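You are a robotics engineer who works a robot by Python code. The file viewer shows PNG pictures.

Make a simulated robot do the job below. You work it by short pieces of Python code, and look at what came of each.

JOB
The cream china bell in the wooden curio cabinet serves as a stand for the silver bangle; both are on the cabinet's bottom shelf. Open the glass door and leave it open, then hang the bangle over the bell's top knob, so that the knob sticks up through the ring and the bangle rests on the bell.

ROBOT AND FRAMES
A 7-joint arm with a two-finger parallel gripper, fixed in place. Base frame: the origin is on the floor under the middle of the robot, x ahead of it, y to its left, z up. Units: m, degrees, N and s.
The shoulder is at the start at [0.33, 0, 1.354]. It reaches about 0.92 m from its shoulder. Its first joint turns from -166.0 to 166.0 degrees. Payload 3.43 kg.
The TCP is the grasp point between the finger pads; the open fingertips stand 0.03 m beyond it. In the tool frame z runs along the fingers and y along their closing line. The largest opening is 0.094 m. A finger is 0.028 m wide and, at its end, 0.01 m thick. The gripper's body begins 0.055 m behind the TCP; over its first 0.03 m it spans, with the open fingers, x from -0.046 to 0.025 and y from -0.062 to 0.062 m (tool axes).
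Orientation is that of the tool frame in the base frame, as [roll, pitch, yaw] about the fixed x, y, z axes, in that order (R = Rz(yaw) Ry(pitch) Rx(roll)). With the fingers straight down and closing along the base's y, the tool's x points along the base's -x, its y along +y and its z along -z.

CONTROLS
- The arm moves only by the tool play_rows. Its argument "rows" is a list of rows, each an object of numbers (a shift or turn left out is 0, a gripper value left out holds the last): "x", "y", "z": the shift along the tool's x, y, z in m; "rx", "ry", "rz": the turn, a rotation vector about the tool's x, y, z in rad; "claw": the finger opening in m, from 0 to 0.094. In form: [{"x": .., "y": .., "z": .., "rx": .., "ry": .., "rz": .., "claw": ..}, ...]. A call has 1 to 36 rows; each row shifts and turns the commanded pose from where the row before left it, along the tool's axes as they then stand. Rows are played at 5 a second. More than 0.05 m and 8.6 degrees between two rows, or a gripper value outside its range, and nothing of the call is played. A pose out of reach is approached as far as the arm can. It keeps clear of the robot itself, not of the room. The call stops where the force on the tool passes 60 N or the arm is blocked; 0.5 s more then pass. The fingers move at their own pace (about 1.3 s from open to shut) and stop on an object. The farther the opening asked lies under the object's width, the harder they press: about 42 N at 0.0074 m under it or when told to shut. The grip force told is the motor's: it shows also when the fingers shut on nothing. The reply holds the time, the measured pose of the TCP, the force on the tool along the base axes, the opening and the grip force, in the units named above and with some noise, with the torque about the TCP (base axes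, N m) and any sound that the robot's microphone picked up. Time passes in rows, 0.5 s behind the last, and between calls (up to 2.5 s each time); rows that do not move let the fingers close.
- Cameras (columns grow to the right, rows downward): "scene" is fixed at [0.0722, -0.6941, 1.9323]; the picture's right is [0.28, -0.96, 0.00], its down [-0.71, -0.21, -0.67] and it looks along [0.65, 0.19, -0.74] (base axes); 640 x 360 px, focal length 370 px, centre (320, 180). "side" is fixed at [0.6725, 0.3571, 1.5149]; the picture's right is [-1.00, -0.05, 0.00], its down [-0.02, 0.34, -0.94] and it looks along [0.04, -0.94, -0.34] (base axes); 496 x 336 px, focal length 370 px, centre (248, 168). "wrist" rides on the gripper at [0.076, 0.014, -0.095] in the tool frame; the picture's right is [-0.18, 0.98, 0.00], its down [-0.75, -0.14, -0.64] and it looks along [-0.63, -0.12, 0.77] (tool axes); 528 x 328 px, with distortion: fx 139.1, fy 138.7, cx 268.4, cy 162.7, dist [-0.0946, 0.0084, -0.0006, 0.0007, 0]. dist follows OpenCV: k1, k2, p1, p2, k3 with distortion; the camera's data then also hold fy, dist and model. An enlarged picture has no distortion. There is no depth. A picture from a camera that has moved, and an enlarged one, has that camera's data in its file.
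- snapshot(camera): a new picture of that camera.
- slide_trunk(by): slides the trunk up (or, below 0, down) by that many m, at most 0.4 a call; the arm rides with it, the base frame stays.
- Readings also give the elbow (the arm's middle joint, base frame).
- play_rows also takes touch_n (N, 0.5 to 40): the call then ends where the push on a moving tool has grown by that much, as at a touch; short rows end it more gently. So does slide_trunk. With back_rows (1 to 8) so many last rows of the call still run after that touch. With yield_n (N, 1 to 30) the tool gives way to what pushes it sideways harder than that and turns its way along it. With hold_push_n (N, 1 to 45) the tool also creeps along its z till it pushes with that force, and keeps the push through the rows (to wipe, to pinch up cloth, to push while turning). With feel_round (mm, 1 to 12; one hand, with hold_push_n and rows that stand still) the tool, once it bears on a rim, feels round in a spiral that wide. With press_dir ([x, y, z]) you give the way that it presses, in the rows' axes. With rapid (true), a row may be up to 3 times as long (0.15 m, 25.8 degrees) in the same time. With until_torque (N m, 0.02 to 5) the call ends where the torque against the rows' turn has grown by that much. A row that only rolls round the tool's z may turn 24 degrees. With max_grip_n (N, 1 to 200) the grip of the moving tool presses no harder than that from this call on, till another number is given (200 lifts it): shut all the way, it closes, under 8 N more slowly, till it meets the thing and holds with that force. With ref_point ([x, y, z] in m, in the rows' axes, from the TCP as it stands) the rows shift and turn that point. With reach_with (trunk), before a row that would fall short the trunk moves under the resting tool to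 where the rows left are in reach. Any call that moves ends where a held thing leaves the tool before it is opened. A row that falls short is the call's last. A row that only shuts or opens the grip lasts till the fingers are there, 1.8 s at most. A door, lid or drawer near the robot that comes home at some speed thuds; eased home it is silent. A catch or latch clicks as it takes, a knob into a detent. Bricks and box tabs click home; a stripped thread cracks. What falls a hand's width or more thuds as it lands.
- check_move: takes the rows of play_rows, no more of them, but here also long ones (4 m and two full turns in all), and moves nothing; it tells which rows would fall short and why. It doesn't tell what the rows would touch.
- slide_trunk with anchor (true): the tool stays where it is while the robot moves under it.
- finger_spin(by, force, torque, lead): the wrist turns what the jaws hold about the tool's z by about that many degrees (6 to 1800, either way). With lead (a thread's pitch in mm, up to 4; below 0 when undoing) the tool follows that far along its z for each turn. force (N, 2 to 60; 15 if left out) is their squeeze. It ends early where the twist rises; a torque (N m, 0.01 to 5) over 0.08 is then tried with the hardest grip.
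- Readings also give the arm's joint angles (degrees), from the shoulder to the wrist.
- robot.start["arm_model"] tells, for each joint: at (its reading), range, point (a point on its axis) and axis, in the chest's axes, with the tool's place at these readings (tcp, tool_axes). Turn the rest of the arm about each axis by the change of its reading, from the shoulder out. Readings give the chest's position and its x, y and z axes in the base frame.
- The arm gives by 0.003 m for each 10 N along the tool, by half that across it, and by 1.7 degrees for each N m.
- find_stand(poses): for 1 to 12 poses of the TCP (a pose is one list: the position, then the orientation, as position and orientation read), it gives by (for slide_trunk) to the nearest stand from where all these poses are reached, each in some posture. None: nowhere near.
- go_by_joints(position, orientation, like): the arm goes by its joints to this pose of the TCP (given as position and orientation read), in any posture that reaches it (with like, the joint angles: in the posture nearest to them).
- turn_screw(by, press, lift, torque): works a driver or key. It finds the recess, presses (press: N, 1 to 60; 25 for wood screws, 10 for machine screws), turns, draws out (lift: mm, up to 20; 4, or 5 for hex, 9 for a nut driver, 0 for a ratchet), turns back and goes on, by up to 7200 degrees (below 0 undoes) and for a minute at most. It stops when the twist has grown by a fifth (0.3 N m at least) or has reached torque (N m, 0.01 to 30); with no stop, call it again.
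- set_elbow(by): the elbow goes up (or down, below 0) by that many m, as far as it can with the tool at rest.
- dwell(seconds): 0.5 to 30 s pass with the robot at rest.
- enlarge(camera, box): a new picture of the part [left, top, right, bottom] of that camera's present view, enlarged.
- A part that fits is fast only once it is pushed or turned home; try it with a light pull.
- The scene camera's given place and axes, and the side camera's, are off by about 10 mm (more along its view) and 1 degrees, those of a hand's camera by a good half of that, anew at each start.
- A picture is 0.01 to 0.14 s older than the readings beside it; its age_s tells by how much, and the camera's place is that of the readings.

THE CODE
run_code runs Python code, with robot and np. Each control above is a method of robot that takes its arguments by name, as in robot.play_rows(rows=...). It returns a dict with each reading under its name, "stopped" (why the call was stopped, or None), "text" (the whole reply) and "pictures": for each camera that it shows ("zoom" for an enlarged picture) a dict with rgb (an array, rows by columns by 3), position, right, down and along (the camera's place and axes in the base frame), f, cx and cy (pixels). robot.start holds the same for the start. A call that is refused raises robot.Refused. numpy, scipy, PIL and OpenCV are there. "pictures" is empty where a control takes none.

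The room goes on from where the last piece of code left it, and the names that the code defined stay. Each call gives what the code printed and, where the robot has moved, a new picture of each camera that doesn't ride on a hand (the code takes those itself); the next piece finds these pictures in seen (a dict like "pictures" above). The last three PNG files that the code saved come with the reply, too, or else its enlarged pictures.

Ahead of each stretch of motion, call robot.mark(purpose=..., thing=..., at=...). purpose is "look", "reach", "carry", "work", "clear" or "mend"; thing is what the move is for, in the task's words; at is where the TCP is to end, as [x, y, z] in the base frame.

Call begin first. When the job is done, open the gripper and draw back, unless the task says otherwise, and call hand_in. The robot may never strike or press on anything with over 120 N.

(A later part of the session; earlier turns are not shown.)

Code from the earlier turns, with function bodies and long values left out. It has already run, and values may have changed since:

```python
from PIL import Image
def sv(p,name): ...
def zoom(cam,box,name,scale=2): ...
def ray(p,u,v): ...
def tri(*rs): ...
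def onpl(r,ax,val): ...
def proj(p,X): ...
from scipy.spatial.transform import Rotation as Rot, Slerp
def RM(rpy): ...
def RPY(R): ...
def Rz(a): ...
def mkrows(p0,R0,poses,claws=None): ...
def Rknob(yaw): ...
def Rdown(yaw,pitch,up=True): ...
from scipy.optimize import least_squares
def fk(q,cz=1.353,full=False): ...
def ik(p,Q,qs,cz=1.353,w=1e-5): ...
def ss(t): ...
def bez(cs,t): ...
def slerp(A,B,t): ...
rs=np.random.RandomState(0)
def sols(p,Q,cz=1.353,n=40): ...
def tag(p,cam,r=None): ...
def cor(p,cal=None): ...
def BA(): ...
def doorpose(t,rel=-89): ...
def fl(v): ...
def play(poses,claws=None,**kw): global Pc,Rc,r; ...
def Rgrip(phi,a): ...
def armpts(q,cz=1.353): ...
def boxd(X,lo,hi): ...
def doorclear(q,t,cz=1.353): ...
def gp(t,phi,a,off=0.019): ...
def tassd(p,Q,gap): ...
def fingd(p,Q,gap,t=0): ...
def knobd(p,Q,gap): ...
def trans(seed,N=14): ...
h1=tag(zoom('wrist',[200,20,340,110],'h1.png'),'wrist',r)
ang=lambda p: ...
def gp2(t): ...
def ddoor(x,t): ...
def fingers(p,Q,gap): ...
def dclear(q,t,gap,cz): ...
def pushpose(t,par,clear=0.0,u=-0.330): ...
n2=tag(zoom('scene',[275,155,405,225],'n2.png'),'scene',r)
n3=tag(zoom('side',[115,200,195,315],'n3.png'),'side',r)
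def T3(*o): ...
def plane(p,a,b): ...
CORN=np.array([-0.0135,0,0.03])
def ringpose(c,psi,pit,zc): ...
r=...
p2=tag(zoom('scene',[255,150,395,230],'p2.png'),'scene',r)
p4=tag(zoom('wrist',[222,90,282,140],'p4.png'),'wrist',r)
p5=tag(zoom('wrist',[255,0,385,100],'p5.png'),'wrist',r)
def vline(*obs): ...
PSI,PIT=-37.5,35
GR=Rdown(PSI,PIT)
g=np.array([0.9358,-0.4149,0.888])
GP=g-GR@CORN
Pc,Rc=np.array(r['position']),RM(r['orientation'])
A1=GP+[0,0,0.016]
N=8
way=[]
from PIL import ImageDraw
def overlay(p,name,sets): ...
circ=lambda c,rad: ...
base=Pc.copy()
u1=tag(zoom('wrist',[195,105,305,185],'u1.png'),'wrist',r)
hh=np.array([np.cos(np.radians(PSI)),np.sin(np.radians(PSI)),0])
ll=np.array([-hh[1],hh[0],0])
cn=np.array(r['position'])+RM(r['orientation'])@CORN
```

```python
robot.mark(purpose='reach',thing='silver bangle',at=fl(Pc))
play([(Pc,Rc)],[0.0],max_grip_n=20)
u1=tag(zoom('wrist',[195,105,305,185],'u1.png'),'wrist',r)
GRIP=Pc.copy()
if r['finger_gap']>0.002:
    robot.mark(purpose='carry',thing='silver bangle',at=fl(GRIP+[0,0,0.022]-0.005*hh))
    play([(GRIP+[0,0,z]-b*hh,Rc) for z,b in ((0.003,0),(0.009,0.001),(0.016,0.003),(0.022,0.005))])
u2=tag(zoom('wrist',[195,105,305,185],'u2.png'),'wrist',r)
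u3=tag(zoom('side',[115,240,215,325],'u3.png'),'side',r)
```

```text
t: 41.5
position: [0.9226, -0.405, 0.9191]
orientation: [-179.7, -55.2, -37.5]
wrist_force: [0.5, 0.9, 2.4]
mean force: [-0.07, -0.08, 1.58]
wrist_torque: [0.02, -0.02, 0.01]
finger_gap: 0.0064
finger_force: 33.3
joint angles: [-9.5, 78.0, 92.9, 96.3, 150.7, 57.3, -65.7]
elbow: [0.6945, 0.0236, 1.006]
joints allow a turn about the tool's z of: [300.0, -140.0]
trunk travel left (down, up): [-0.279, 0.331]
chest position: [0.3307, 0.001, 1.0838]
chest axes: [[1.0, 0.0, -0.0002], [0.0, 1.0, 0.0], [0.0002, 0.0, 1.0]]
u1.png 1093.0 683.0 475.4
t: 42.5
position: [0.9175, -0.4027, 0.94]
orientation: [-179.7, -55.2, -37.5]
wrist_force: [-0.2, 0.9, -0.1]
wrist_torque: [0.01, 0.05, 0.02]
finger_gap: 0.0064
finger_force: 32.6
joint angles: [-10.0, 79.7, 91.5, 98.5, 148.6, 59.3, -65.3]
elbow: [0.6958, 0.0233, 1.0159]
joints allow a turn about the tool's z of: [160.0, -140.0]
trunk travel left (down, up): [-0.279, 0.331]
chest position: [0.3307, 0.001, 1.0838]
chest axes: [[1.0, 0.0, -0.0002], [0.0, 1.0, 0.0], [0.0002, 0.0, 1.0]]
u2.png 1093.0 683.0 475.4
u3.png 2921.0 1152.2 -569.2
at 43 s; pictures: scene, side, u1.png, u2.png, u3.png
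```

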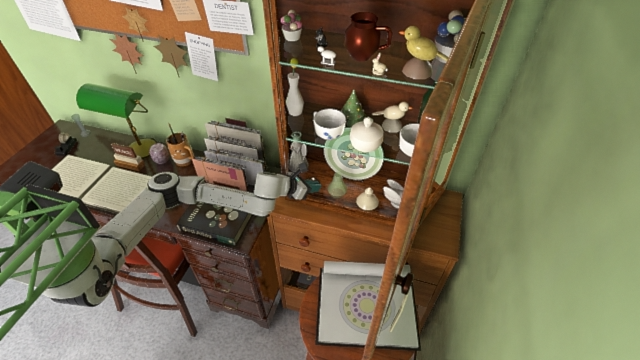

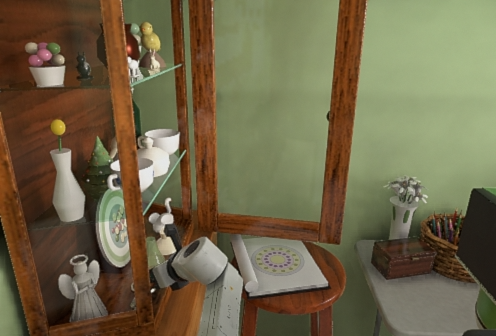

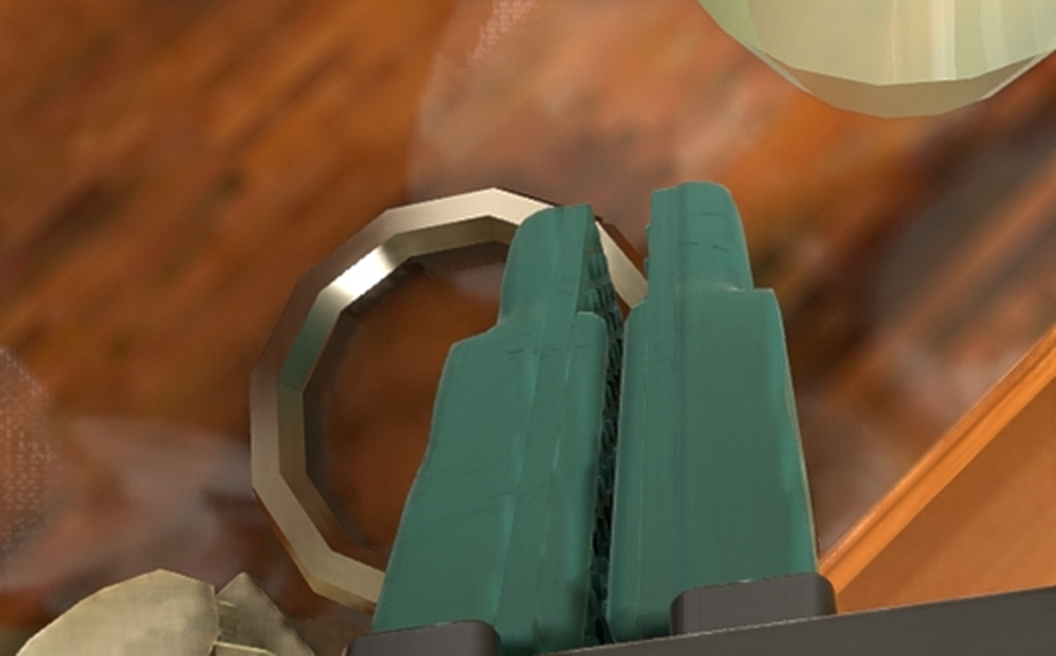

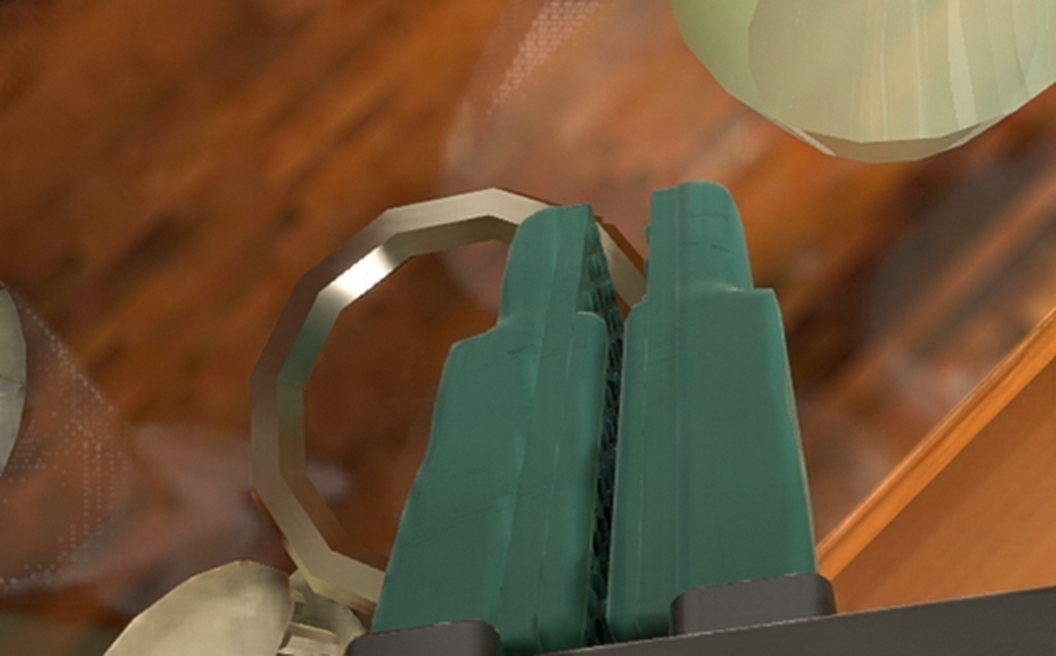

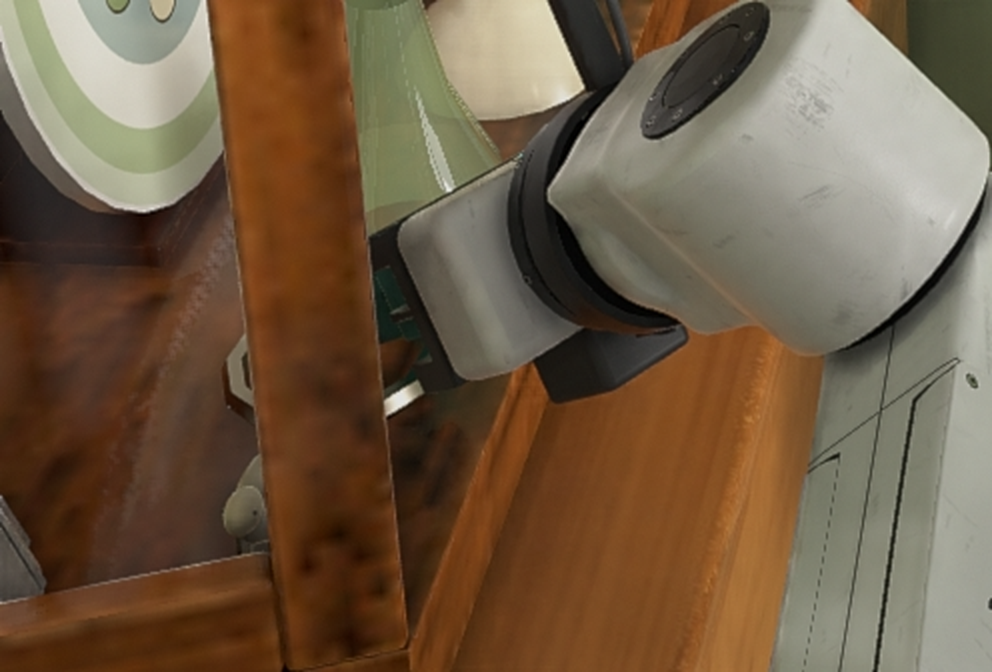

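```python
V=np.array([onpl(ray(cor(u1),*uv),2,0.8967) for uv in [(494,188),(385,210),(252,385),(252,490),(312,590),(594,219)]])
cc=least_squares(lambda c:np.linalg.norm(V[:,:2]-c[:2],axis=1)-0.0322,[.955,-.394]).x;print(cc,np.linalg.norm(V[:,:2]-cc,axis=1))
RT=u1['R'].T@(np.r_[cc,0.8935]-u1['P']);d=np.r_[cc,0.8935]-(u1['P']+u1['R']@CORN);print('ring in tool',RT,d@hh,d@ll)
BELL=np.array([0.9503,-0.5988,0.959]);VASE=np.array([0.9555,-0.4845])
c0=Pc+Rc@RT;c1_=np.r_[BELL[:2],0.976]-0.005*ll
N=20;way=[]
RB=Rc.copy()
def vased(x): return np.linalg.norm(x[:2]-VASE)-np.interp(x[2],[0.889,0.92,0.957,0.99],[0.025,0.037,0.02,0.013])
for i in range(1,N+1):
    s=0.75*ss(i/N)+0.25*i/N;c=bez([c0,[0.865,-0.37,0.96],[0.825,-0.48,0.98],[0.87,-0.59,0.98],c1_],s);p=c-RB@RT;way.append((p,RB))
    body=[p+RB@[x,y,z] for x in(-.03,.025) for y in(-.045,.045) for z in(-.055,-.08,-.1)]
    print(c,round(min(vased(x) for x in circ(c,0.034)+[f for f,_ in fingers(p,RB,0.007)]+body),3),round(min(np.linalg.norm(x[:2]-[0.9,-0.312]) for x in body+circ(c,0.034)),3),(p+RB@[.085,.016,-.107]).round(3))
print(robot.check_move(rows=mkrows(Pc,Rc,way+[(way[-1][0]-[0,0,0.06],RB)]))['text'])
```

```text
[ 0.9542 -0.3885] [0.0326 0.0326 0.0315 0.0324 0.0336 0.0328]
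ring in tool [-0.0124 -0.0322  0.0271] -0.0018849456506534357 0.03215510815646497
[ 0.9441 -0.3847  0.9184] 0.03 0.019 [ 0.872 -0.391  1.075]
[ 0.9351 -0.3843  0.9231] 0.034 0.024 [ 0.863 -0.39   1.08 ]
[ 0.9238 -0.3853  0.9291] 0.038 0.032 [ 0.851 -0.391  1.086]
[ 0.9113 -0.3889  0.9357] 0.042 0.043 [ 0.839 -0.395  1.092]
[ 0.8985 -0.3958  0.9427] 0.045 0.05 [ 0.826 -0.402  1.099]
[ 0.8865 -0.4065  0.9496] 0.048 0.062 [ 0.814 -0.412  1.106]
[ 0.8761 -0.4211  0.9561] 0.048 0.079 [ 0.804 -0.427  1.113]
[ 0.8681 -0.439   0.9618] 0.046 0.098 [ 0.796 -0.445  1.118]
[ 0.8632 -0.4596  0.9667] 0.045 0.119 [ 0.791 -0.465  1.123]
[ 0.8617 -0.4818  0.9707] 0.043 0.141 [ 0.789 -0.488  1.127]
[ 0.8637 -0.5044  0.9737] 0.045 0.162 [ 0.791 -0.51   1.13 ]
[ 0.869  -0.5261  0.9758] 0.046 0.177 [ 0.797 -0.532  1.132]
[ 0.8771 -0.546   0.977 ] 0.05 0.188 [ 0.805 -0.552  1.134]
[ 0.8874 -0.5632  0.9776] 0.055 0.197 [ 0.815 -0.569  1.134]
[ 0.8991 -0.577   0.9777] 0.059 0.204 [ 0.827 -0.583  1.134]
[ 0.9113 -0.5875  0.9775] 0.063 0.209 [ 0.839 -0.593  1.134]
[ 0.923  -0.5947  0.9771] 0.067 0.212 [ 0.851 -0.601  1.134]
[ 0.9335 -0.5992  0.9767] 0.068 0.214 [ 0.861 -0.605  1.133]
[ 0.9418 -0.6017  0.9763] 0.068 0.215 [ 0.869 -0.607  1.133]
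[ 0.9473 -0.6028  0.976 ] 0.069 0.215 [ 0.875 -0.609  1.133]
every row is in reach
at 43 s; pictures: scene, side
```

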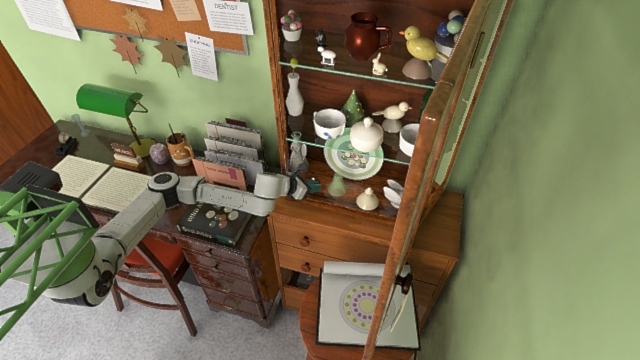

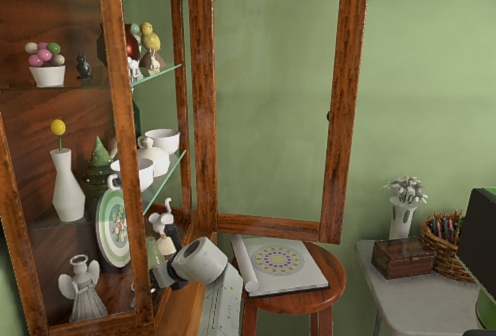

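```python
robot.mark(purpose='carry',thing='silver bangle',at=fl(way[-1][0]-[0,0,0.053]))
play(way)
v1=tag(zoom('wrist',[185,85,315,195],'v1.png'),'wrist',r)
v2=tag(zoom('scene',[325,150,415,215],'v2.png'),'scene',r)
v3=tag(zoom('side',[135,195,215,260],'v3.png'),'side',r)
rc=v1['P']+v1['R']@RT;print(rc)
for p,n in ((v1,'v1.png'),(v2,'v2.png'),(v3,'v3.png')):overlay(p,n,[('red',circ(rc,0.0305)),('blue',[BELL]+circ(BELL-[0,0,0.017],0.0145))])
```

```text
t: 46.9
position: [0.9149, -0.6193, 1.0004]
orientation: [-179.8, -55.0, -37.5]
wrist_force: [-0.4, 0.3, -0.4]
wrist_torque: [-0.01, 0.0, 0.03]
finger_gap: 0.0064
finger_force: 33.5
joint angles: [28.7, 88.5, 88.7, 50.7, 135.7, 52.6, -57.4]
elbow: [0.6345, -0.2092, 1.0732]
joints allow a turn about the tool's z of: [250.0, -130.0]
trunk travel left (down, up): [-0.279, 0.331]
chest position: [0.3307, 0.0009, 1.0834]
chest axes: [[1.0, 0.0, -0.0002], [0.0, 1.0, 0.0001], [0.0002, -0.0001, 1.0]]
v1.png 777.6 642.6 467.2
v2.png 4092.6 86.2 332.4
v3.png 3819.8 1250.8 -279.2
[ 0.9464 -0.6028  0.9747]
at 47 s; pictures: scene, side, v1.png, v2.png, v3.png
```

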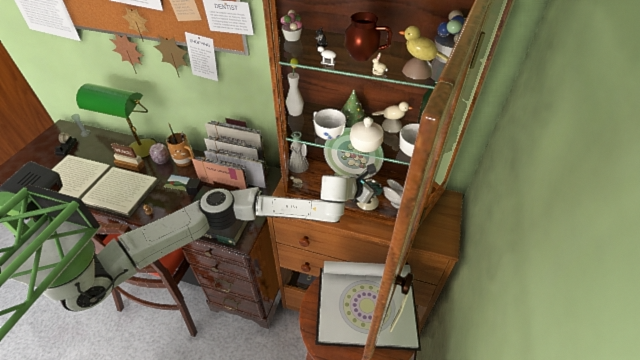

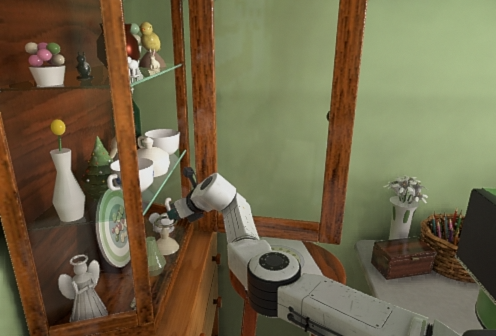

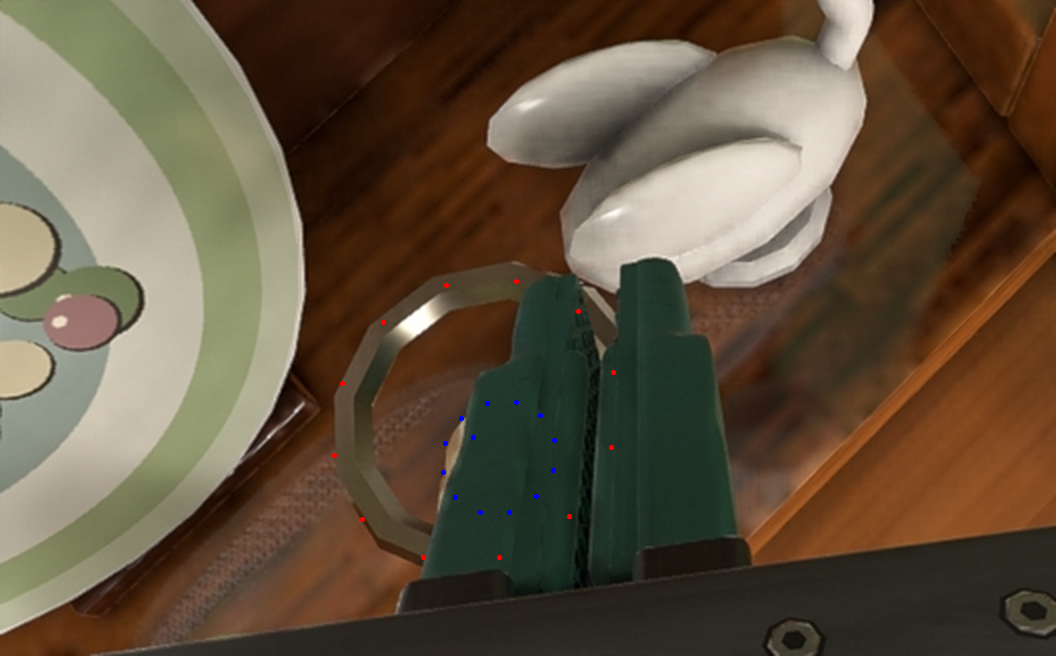

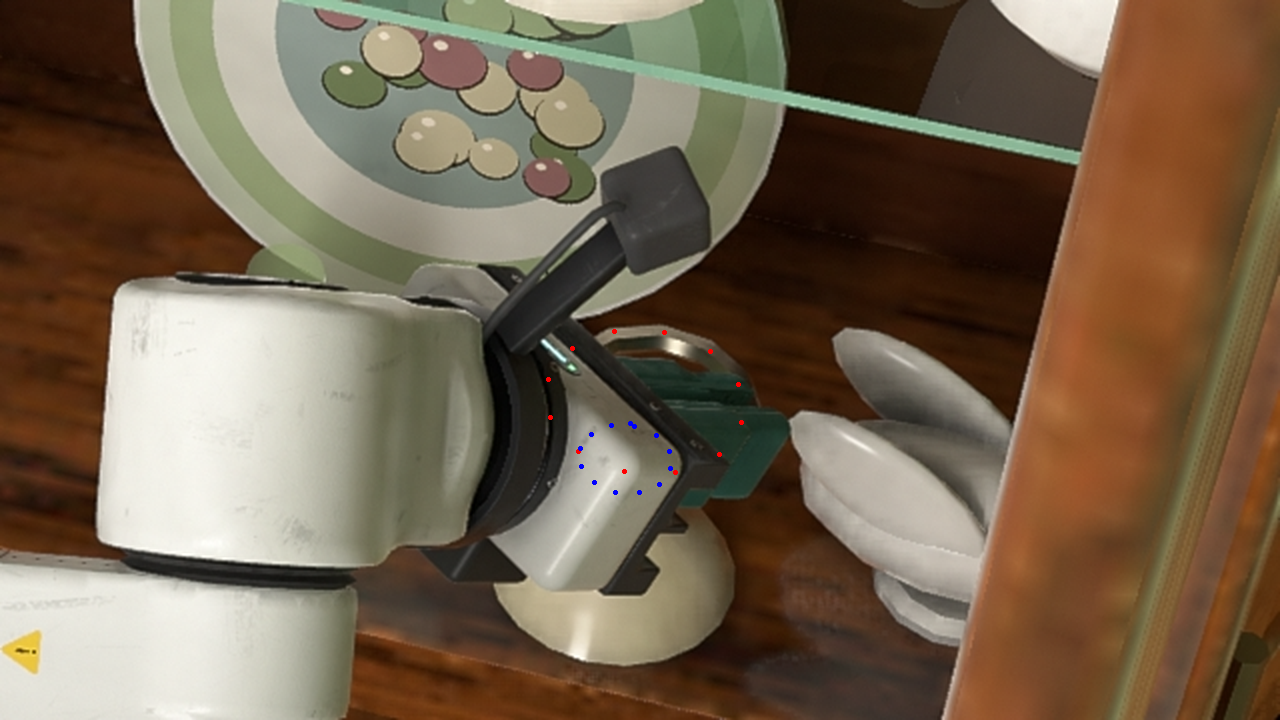

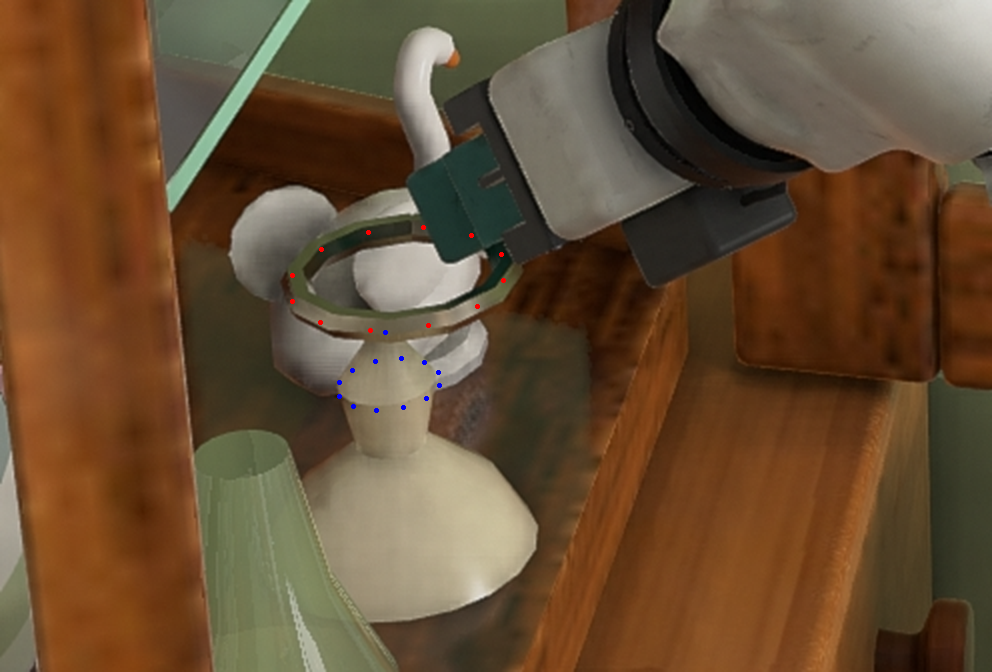

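```python
sil=[(v1,[(571,250),(580,225),(620,187),(700,152),(770,139),(800,148),(795,180),(740,225),(585,272)]),
(n2,[(1068,342),(1078,331),(1110,335),(1160,357),(1210,403),(1080,378),(1130,425),(1180,458)]),
(p5,[(631,130),(645,85),(680,42),(725,25),(770,75),(755,125),(710,170),(660,190),(636,170)]),
(n3,[(532,120),(540,92),(570,78),(593,105),(580,135),(555,147)]),
(h1,[(88,200),(130,196),(180,228),(196,255),(185,273),(140,262),(100,228)])]
Rs=[ray(cor(p),*uv) for p,L in sil for uv in L]
def fe(x):
    M=np.diag(1/x[6:9])@Rot.from_rotvec(x[3:6]).as_matrix().T;o=[]
    for a,d in Rs:
        a2_=M@(a-x[:3]);d2=M@d;d2/=np.linalg.norm(d2);v=a2_-(a2_@d2)*d2;n=np.linalg.norm(v);o.append((n-1)/np.linalg.norm(M.T@v/n))
    return np.array(o)
s=least_squares(fe,[0.955,-0.68,0.955,0.3,0,0,0.012,0.04,0.02],x_scale=[.01]*3+[.3]*3+[.01]*3);print(s.x,np.sqrt(np.mean(s.fun**2)))
uu=rs.normal(size=(20000,3));uu/=np.linalg.norm(uu,axis=1)[:,None]
WING=s.x[:3]+(uu*s.x[6:9])@Rot.from_rotvec(s.x[3:6]).as_matrix().T
for b in (0,0.003,0.005):
    c=rc-b*hh;d=np.linalg.norm(WING[:,:2]-c[:2],axis=1);F=np.array([f for f,_ in fingers(c-Rc@RT,Rc,0.014)])
    print(b,d.min()-0.0345,WING[d.argmin()],min(np.linalg.norm(WING[:,:2]-f[:2],axis=1).min() for f in F),(BELL-c)@hh,(BELL-c)@ll)
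```

```text
[ 0.965  -0.6797  0.9404  0.4993 -0.3012 -0.1642  0.0098  0.0383  0.0181] 0.001204282408950008
0 0.013251091746318264 [ 0.9671 -0.6459  0.9557] 0.024122901150213573 0.0006038287615488465 0.005548821406811113
0.003 0.015944612208787512 [ 0.9671 -0.6459  0.9557] 0.027122803115021906 0.0036038287615487896 0.005548821406811101
0.005 0.017758846072679968 [ 0.9671 -0.6459  0.9557] 0.029122748978964122 0.005603828761548804 0.005548821406811087
at 47 s; pictures: none, as the robot has not moved
```

```python
base=Pc.copy();dz=rc[2]-0.926
play([(base-[0,0,dz*s]-0.001*hh*min(1,3*s),Rc) for s in np.linspace(0,1,11)[1:]],touch_n=2.5)
def look():
    global v1,v2,v3,rc
    v1=tag(zoom('wrist',[185,85,315,195],'v1.png'),'wrist',r)
    v2=tag(zoom('scene',[325,160,415,225],'v2.png'),'scene',r)
    v3=tag(zoom('side',[135,200,215,265],'v3.png'),'side',r)
    rc=v1['P']+v1['R']@RT;print(rc,(BELL-rc)@hh,(BELL-rc)@ll)
look()
for p,n in ((v1,'v1.png'),(v2,'v2.png'),(v3,'v3.png')):overlay(p,n,[('blue',[BELL]+circ(BELL-[0,0,0.017],0.0145))])
```

```text
t: 49.4
position: [0.9139, -0.6193, 0.9513]
orientation: [-179.9, -55.0, -37.5]
wrist_force: [0.9, -0.3, -0.1]
wrist_torque: [-0.02, 0.01, -0.01]
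finger_gap: 0.0064
finger_force: 32.5
joint angles: [28.0, 84.4, 90.1, 51.4, 140.3, 50.2, -61.0]
elbow: [0.6369, -0.2064, 1.0446]
joints allow a turn about the tool's z of: [260.0, -130.0]
trunk travel left (down, up): [-0.279, 0.331]
chest position: [0.3308, 0.0009, 1.0834]
chest axes: [[1.0, 0.0, -0.0002], [0.0, 1.0, 0.0001], [0.0002, -0.0001, 1.0]]
v1.png 777.6 642.6 467.2
v2.png 4092.6 86.2 221.6
v3.png 3819.8 1250.8 -330.8
[ 0.9455 -0.6029  0.9256] 0.00135108677880058 0.006204791536178595
at 49 s; pictures: scene, side, v1.png, v2.png, v3.png
```

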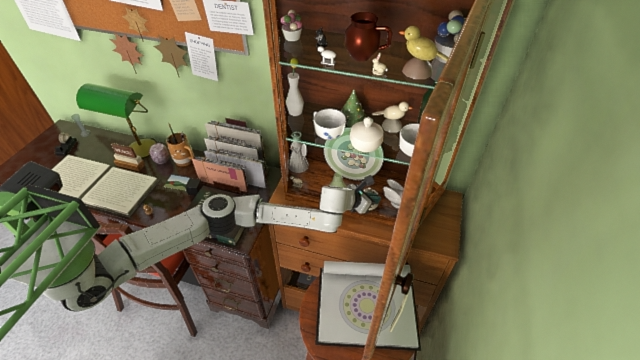

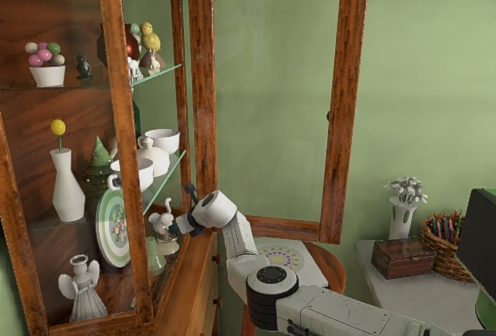

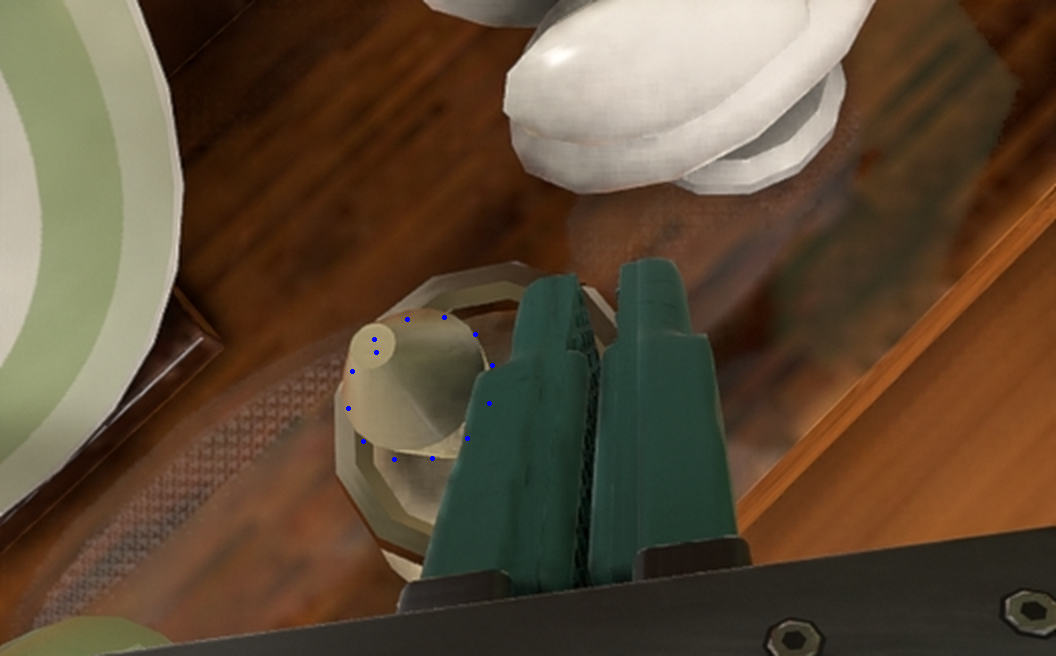

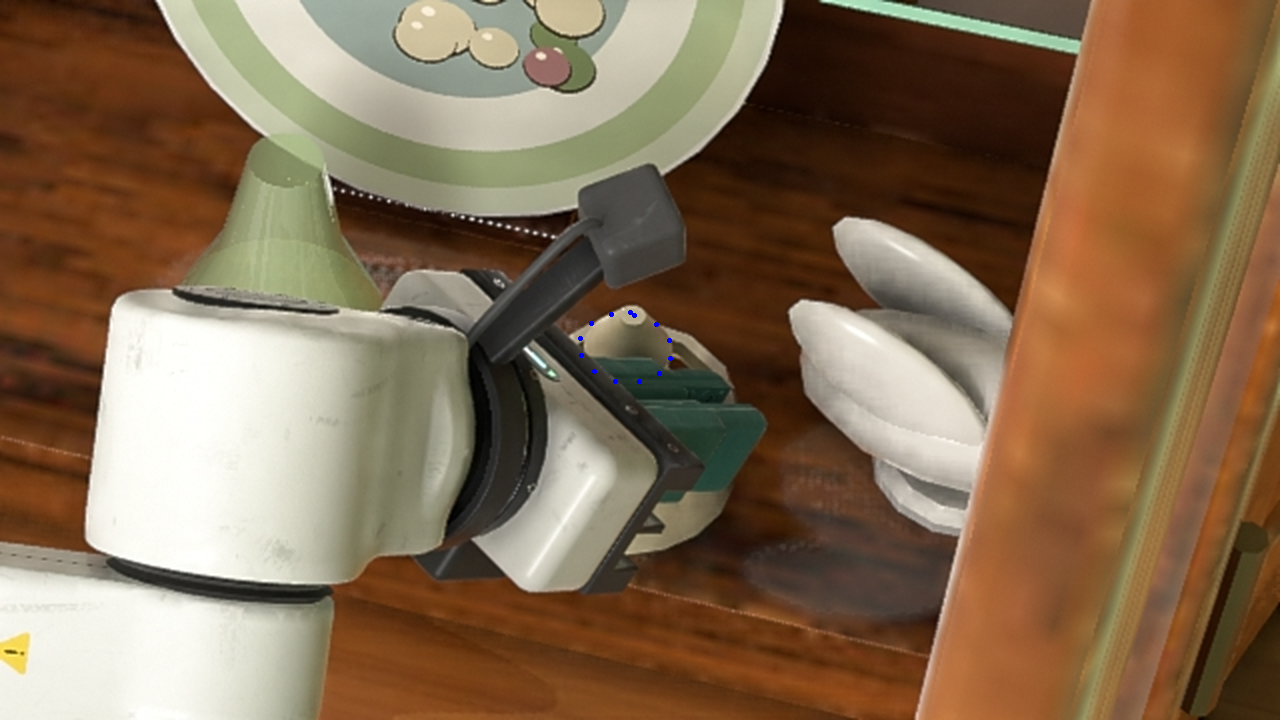

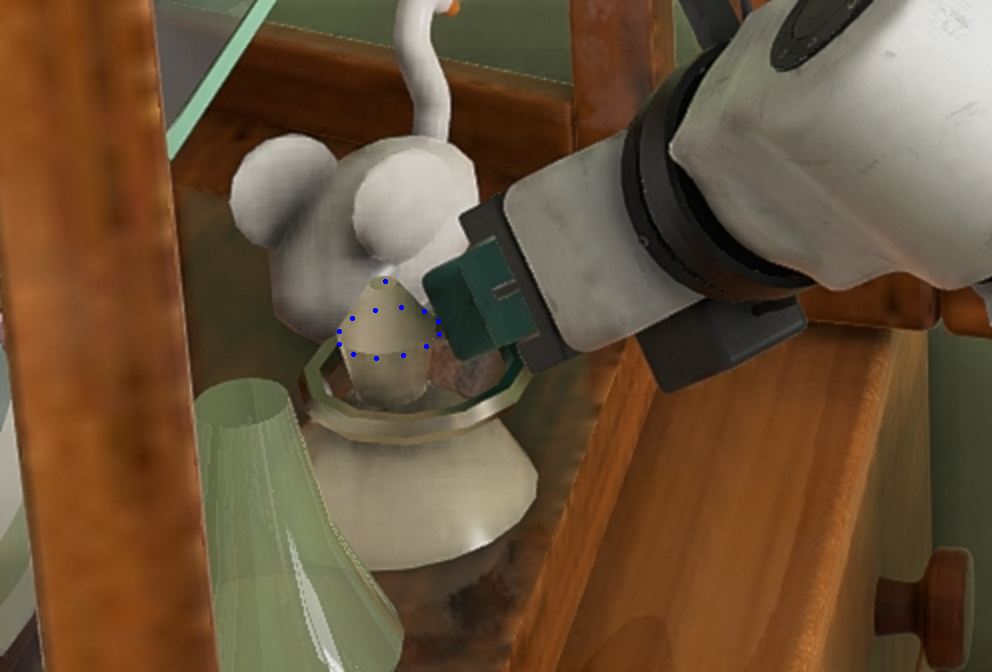

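```python
base=Pc.copy();sh=0.003*ll+0.0015*hh
play([(base-[0,0,d]+sh*k,Rc) for d,k in ((0.0015,.5),(0.003,1),(0.004,1),(0.005,1),(0.006,1),(0.007,1),(0.008,1))],touch_n=1.5)
look()
```

```text
t: 51.0
position: [0.9173, -0.6175, 0.945]
orientation: [-179.7, -55.1, -37.4]
wrist_force: [0.6, -1.0, 1.2]
wrist_torque: [-0.01, -0.02, -0.03]
finger_gap: 0.0064
finger_force: 33.0
joint angles: [28.0, 83.8, 90.3, 50.5, 140.7, 49.2, -60.9]
elbow: [0.6374, -0.2048, 1.0396]
joints allow a turn about the tool's z of: [260.0, -130.0]
trunk travel left (down, up): [-0.279, 0.331]
chest position: [0.3307, 0.0009, 1.0835]
chest axes: [[1.0, 0.0, -0.0002], [0.0, 1.0, 0.0001], [0.0002, -0.0001, 1.0]]
v1.png 777.6 642.6 467.2
v2.png 4092.6 86.2 221.6
v3.png 3819.8 1250.8 -330.8
[ 0.9488 -0.6009  0.9194] -0.00014661672608661316 0.002586517088632052
at 51 s; pictures: scene, side, v1.png, v2.png, v3.png
```

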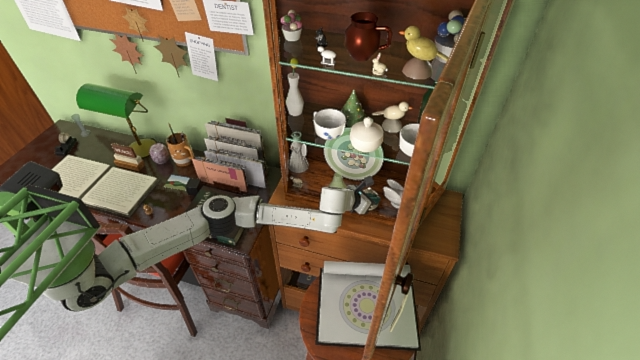

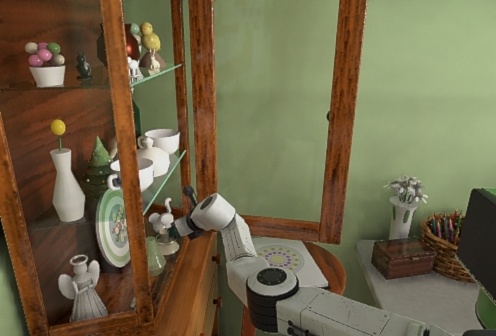

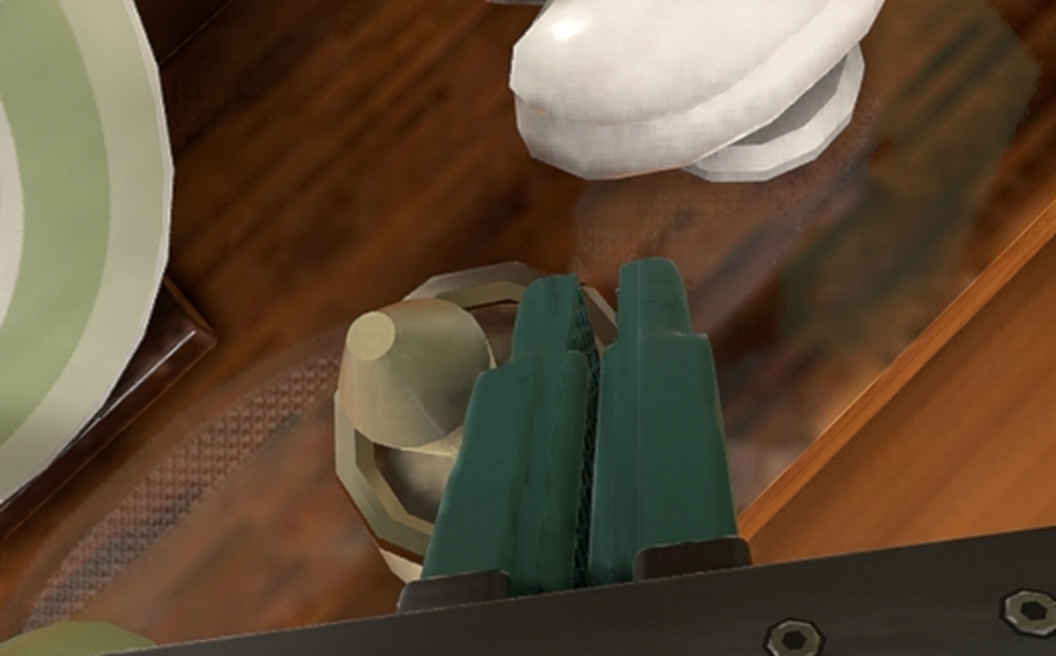

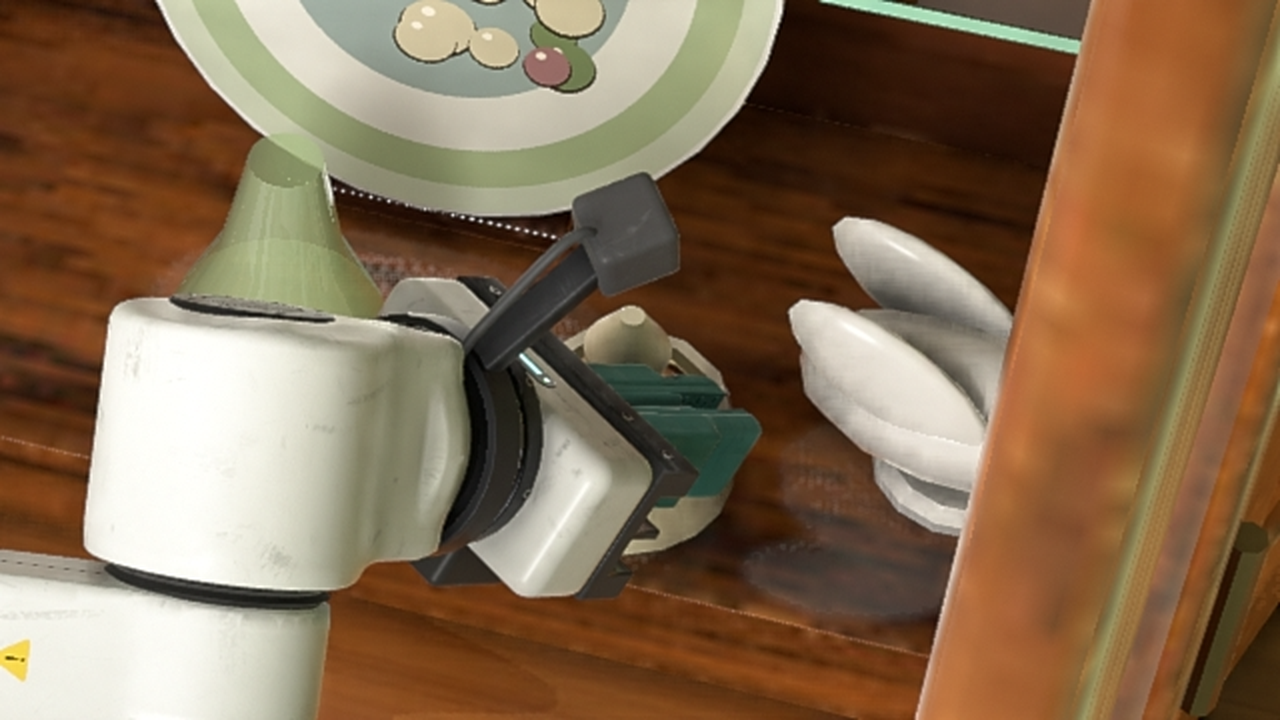

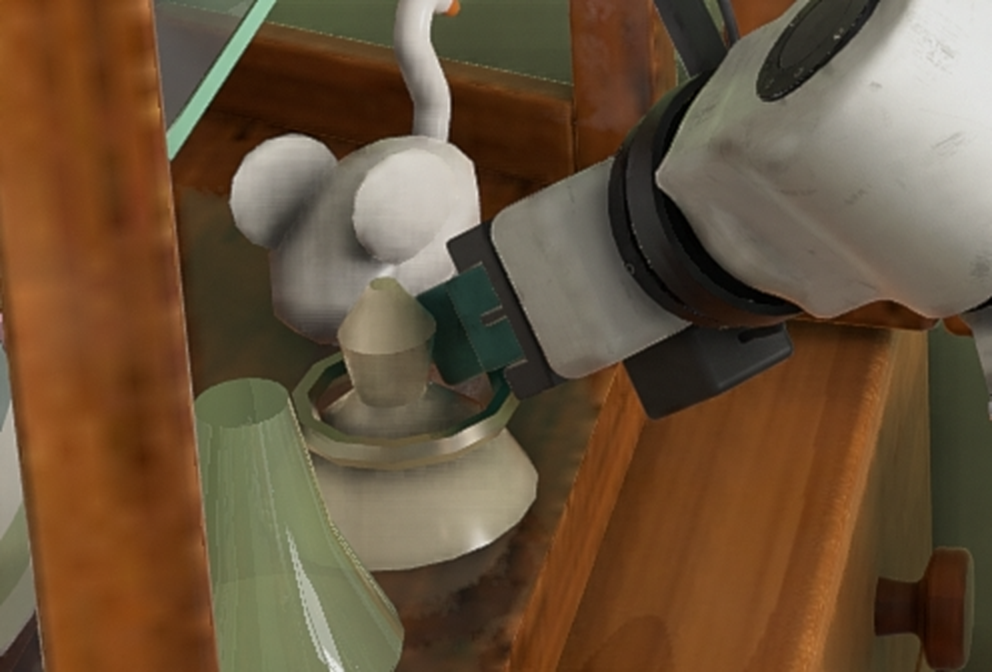

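```python
base=Pc.copy()
robot.mark(purpose='clear',thing='silver bangle',at=fl(base+[0,0,0.02]-0.004*ll-0.003*hh))
a=base+[0,0,0.003]-0.001*ll
play([(a,Rc)]*4+[(base+[0,0,0.006]-0.002*ll,Rc),(base+[0,0,0.012]-0.002*ll,Rc),(base+[0,0,0.02]-0.004*ll-0.003*hh,Rc)],[0.0135]*7)
look()
```

```text
t: 52.8
position: [0.9128, -0.6175, 0.9654]
orientation: [-179.7, -55.1, -37.4]
wrist_force: [0.2, 0.1, -0.2]
wrist_torque: [0.02, 0.0, 0.01]
finger_gap: 0.0134
finger_force: 0.0
joint angles: [27.6, 85.2, 89.5, 52.4, 139.8, 51.3, -60.5]
elbow: [0.6362, -0.2028, 1.0537]
joints allow a turn about the tool's z of: [260.0, -130.0]
trunk travel left (down, up): [-0.279, 0.331]
chest position: [0.3307, 0.0009, 1.0834]
chest axes: [[1.0, 0.0, -0.0002], [0.0, 1.0, 0.0001], [0.0002, -0.0001, 1.0]]
v1.png 777.6 642.6 467.2
v2.png 4092.6 86.2 221.6
v3.png 3819.8 1250.8 -330.8
[ 0.9443 -0.6009  0.9398] 0.003423473305223992 0.0053259435191713314
at 53 s; pictures: scene, side, v1.png, v2.png, v3.png
```

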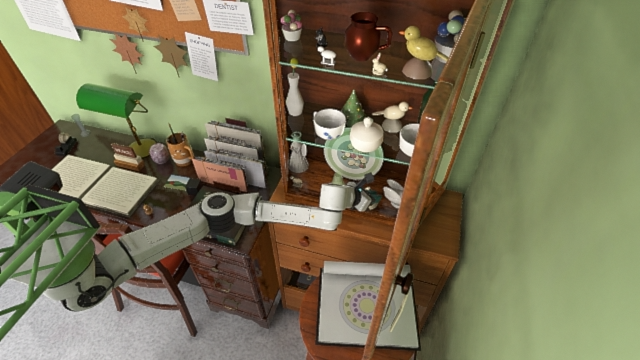

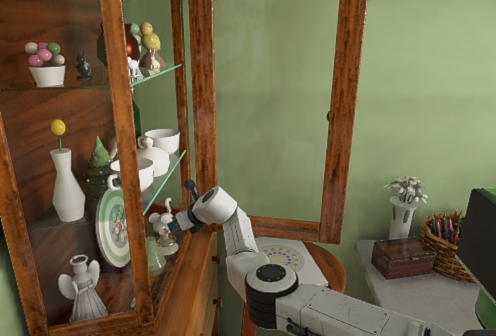

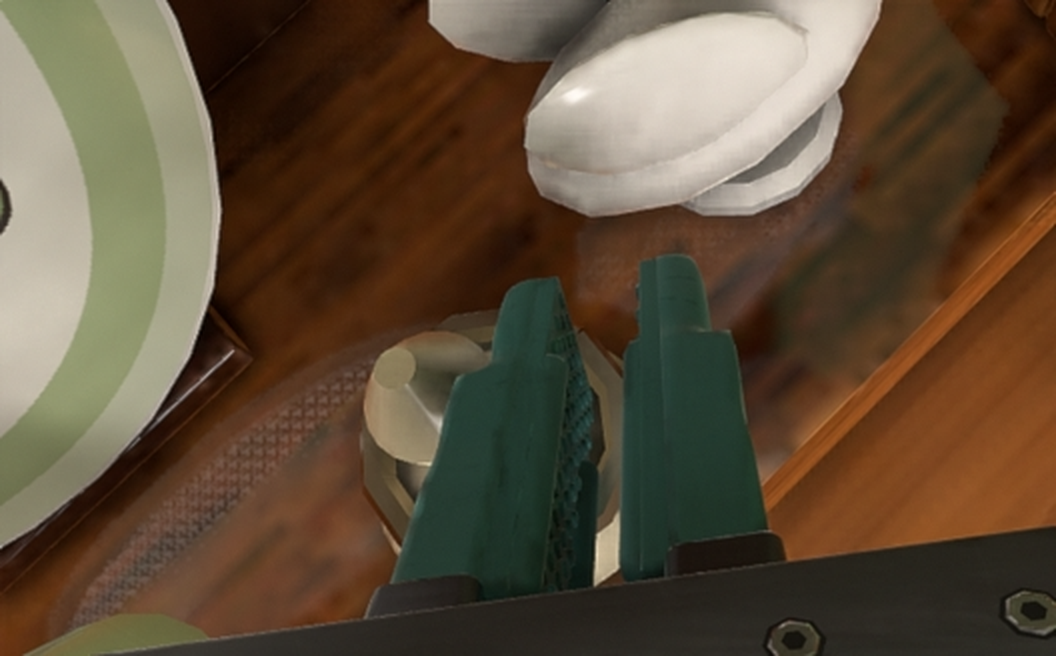

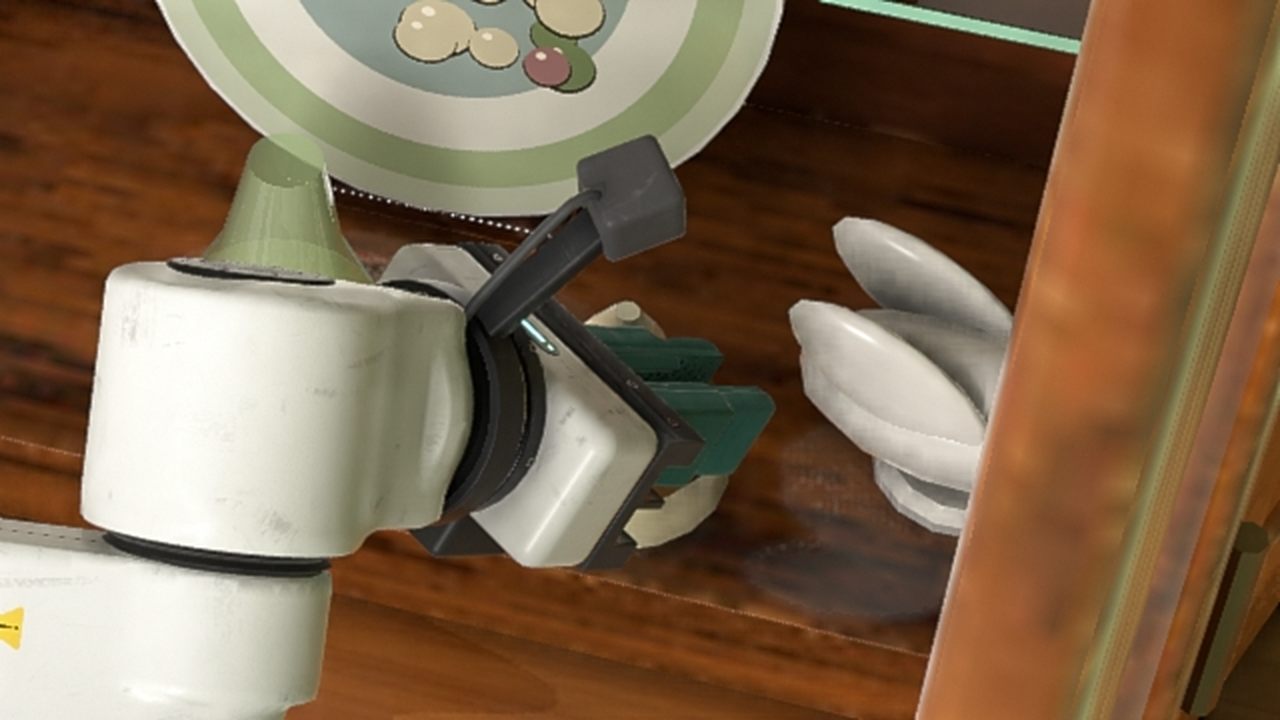

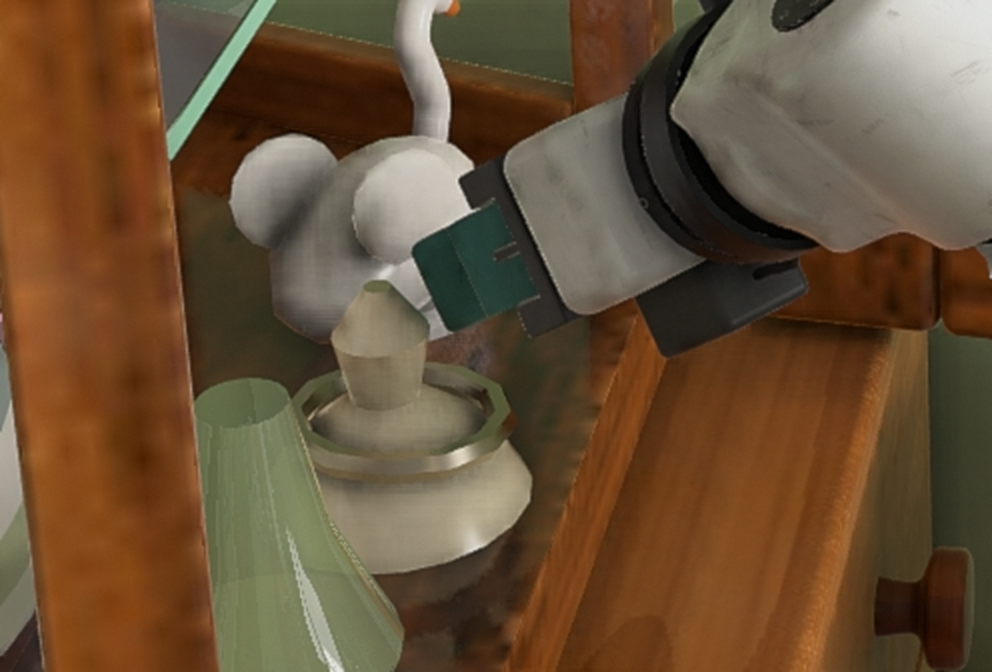

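```python
base=Pc.copy();E=base-0.24*hh+[0,0,0.06]
N=12;way=[];cl=[]
for i in range(1,N+1):
    s=0.8*ss(i/N)+0.2*i/N;p=bez([base,base-0.08*hh+[0,0,0.04]-0.012*ll,E],s);way.append((p,Rc));cl.append(0.094 if (base-p)@hh>0.08 else None)
ck=robot.check_move(rows=mkrows(Pc,Rc,way))['text'];print(ck)
if 'every row' in ck:
    robot.mark(purpose='clear',thing='silver bangle',at=fl(E))
    play(way,cl)
x1=tag(zoom('scene',[275,155,405,225],'x1.png'),'scene',r)
x2=tag(zoom('side',[135,200,215,265],'x2.png'),'side',r)
x3=tag(zoom('wrist',[170,10,340,120],'x3.png'),'wrist',r)
```

```text
every row is in reach
t: 55.7
position: [0.7222, -0.4725, 1.025]
orientation: [-179.8, -55.0, -37.6]
wrist_force: [-0.3, -0.7, -0.5]
wrist_torque: [0.0, -0.02, 0.0]
finger_gap: 0.0938
finger_force: 0.1
joint angles: [3.0, 86.3, 86.2, 119.5, 146.1, 88.9, -82.8]
elbow: [0.6977, -0.0566, 1.0617]
joints allow a turn about the tool's z of: [120.0, -110.0]
trunk travel left (down, up): [-0.279, 0.331]
chest position: [0.3307, 0.0009, 1.0836]
chest axes: [[1.0, 0.0, -0.0002], [0.0, 1.0, 0.0001], [0.0002, -0.0001, 1.0]]
x1.png 3638.0 443.0 261.6
x2.png 3819.8 1250.8 -330.8
x3.png 628.6 611.0 851.6
at 56 s; pictures: scene, side, x1.png, x2.png, x3.png
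```

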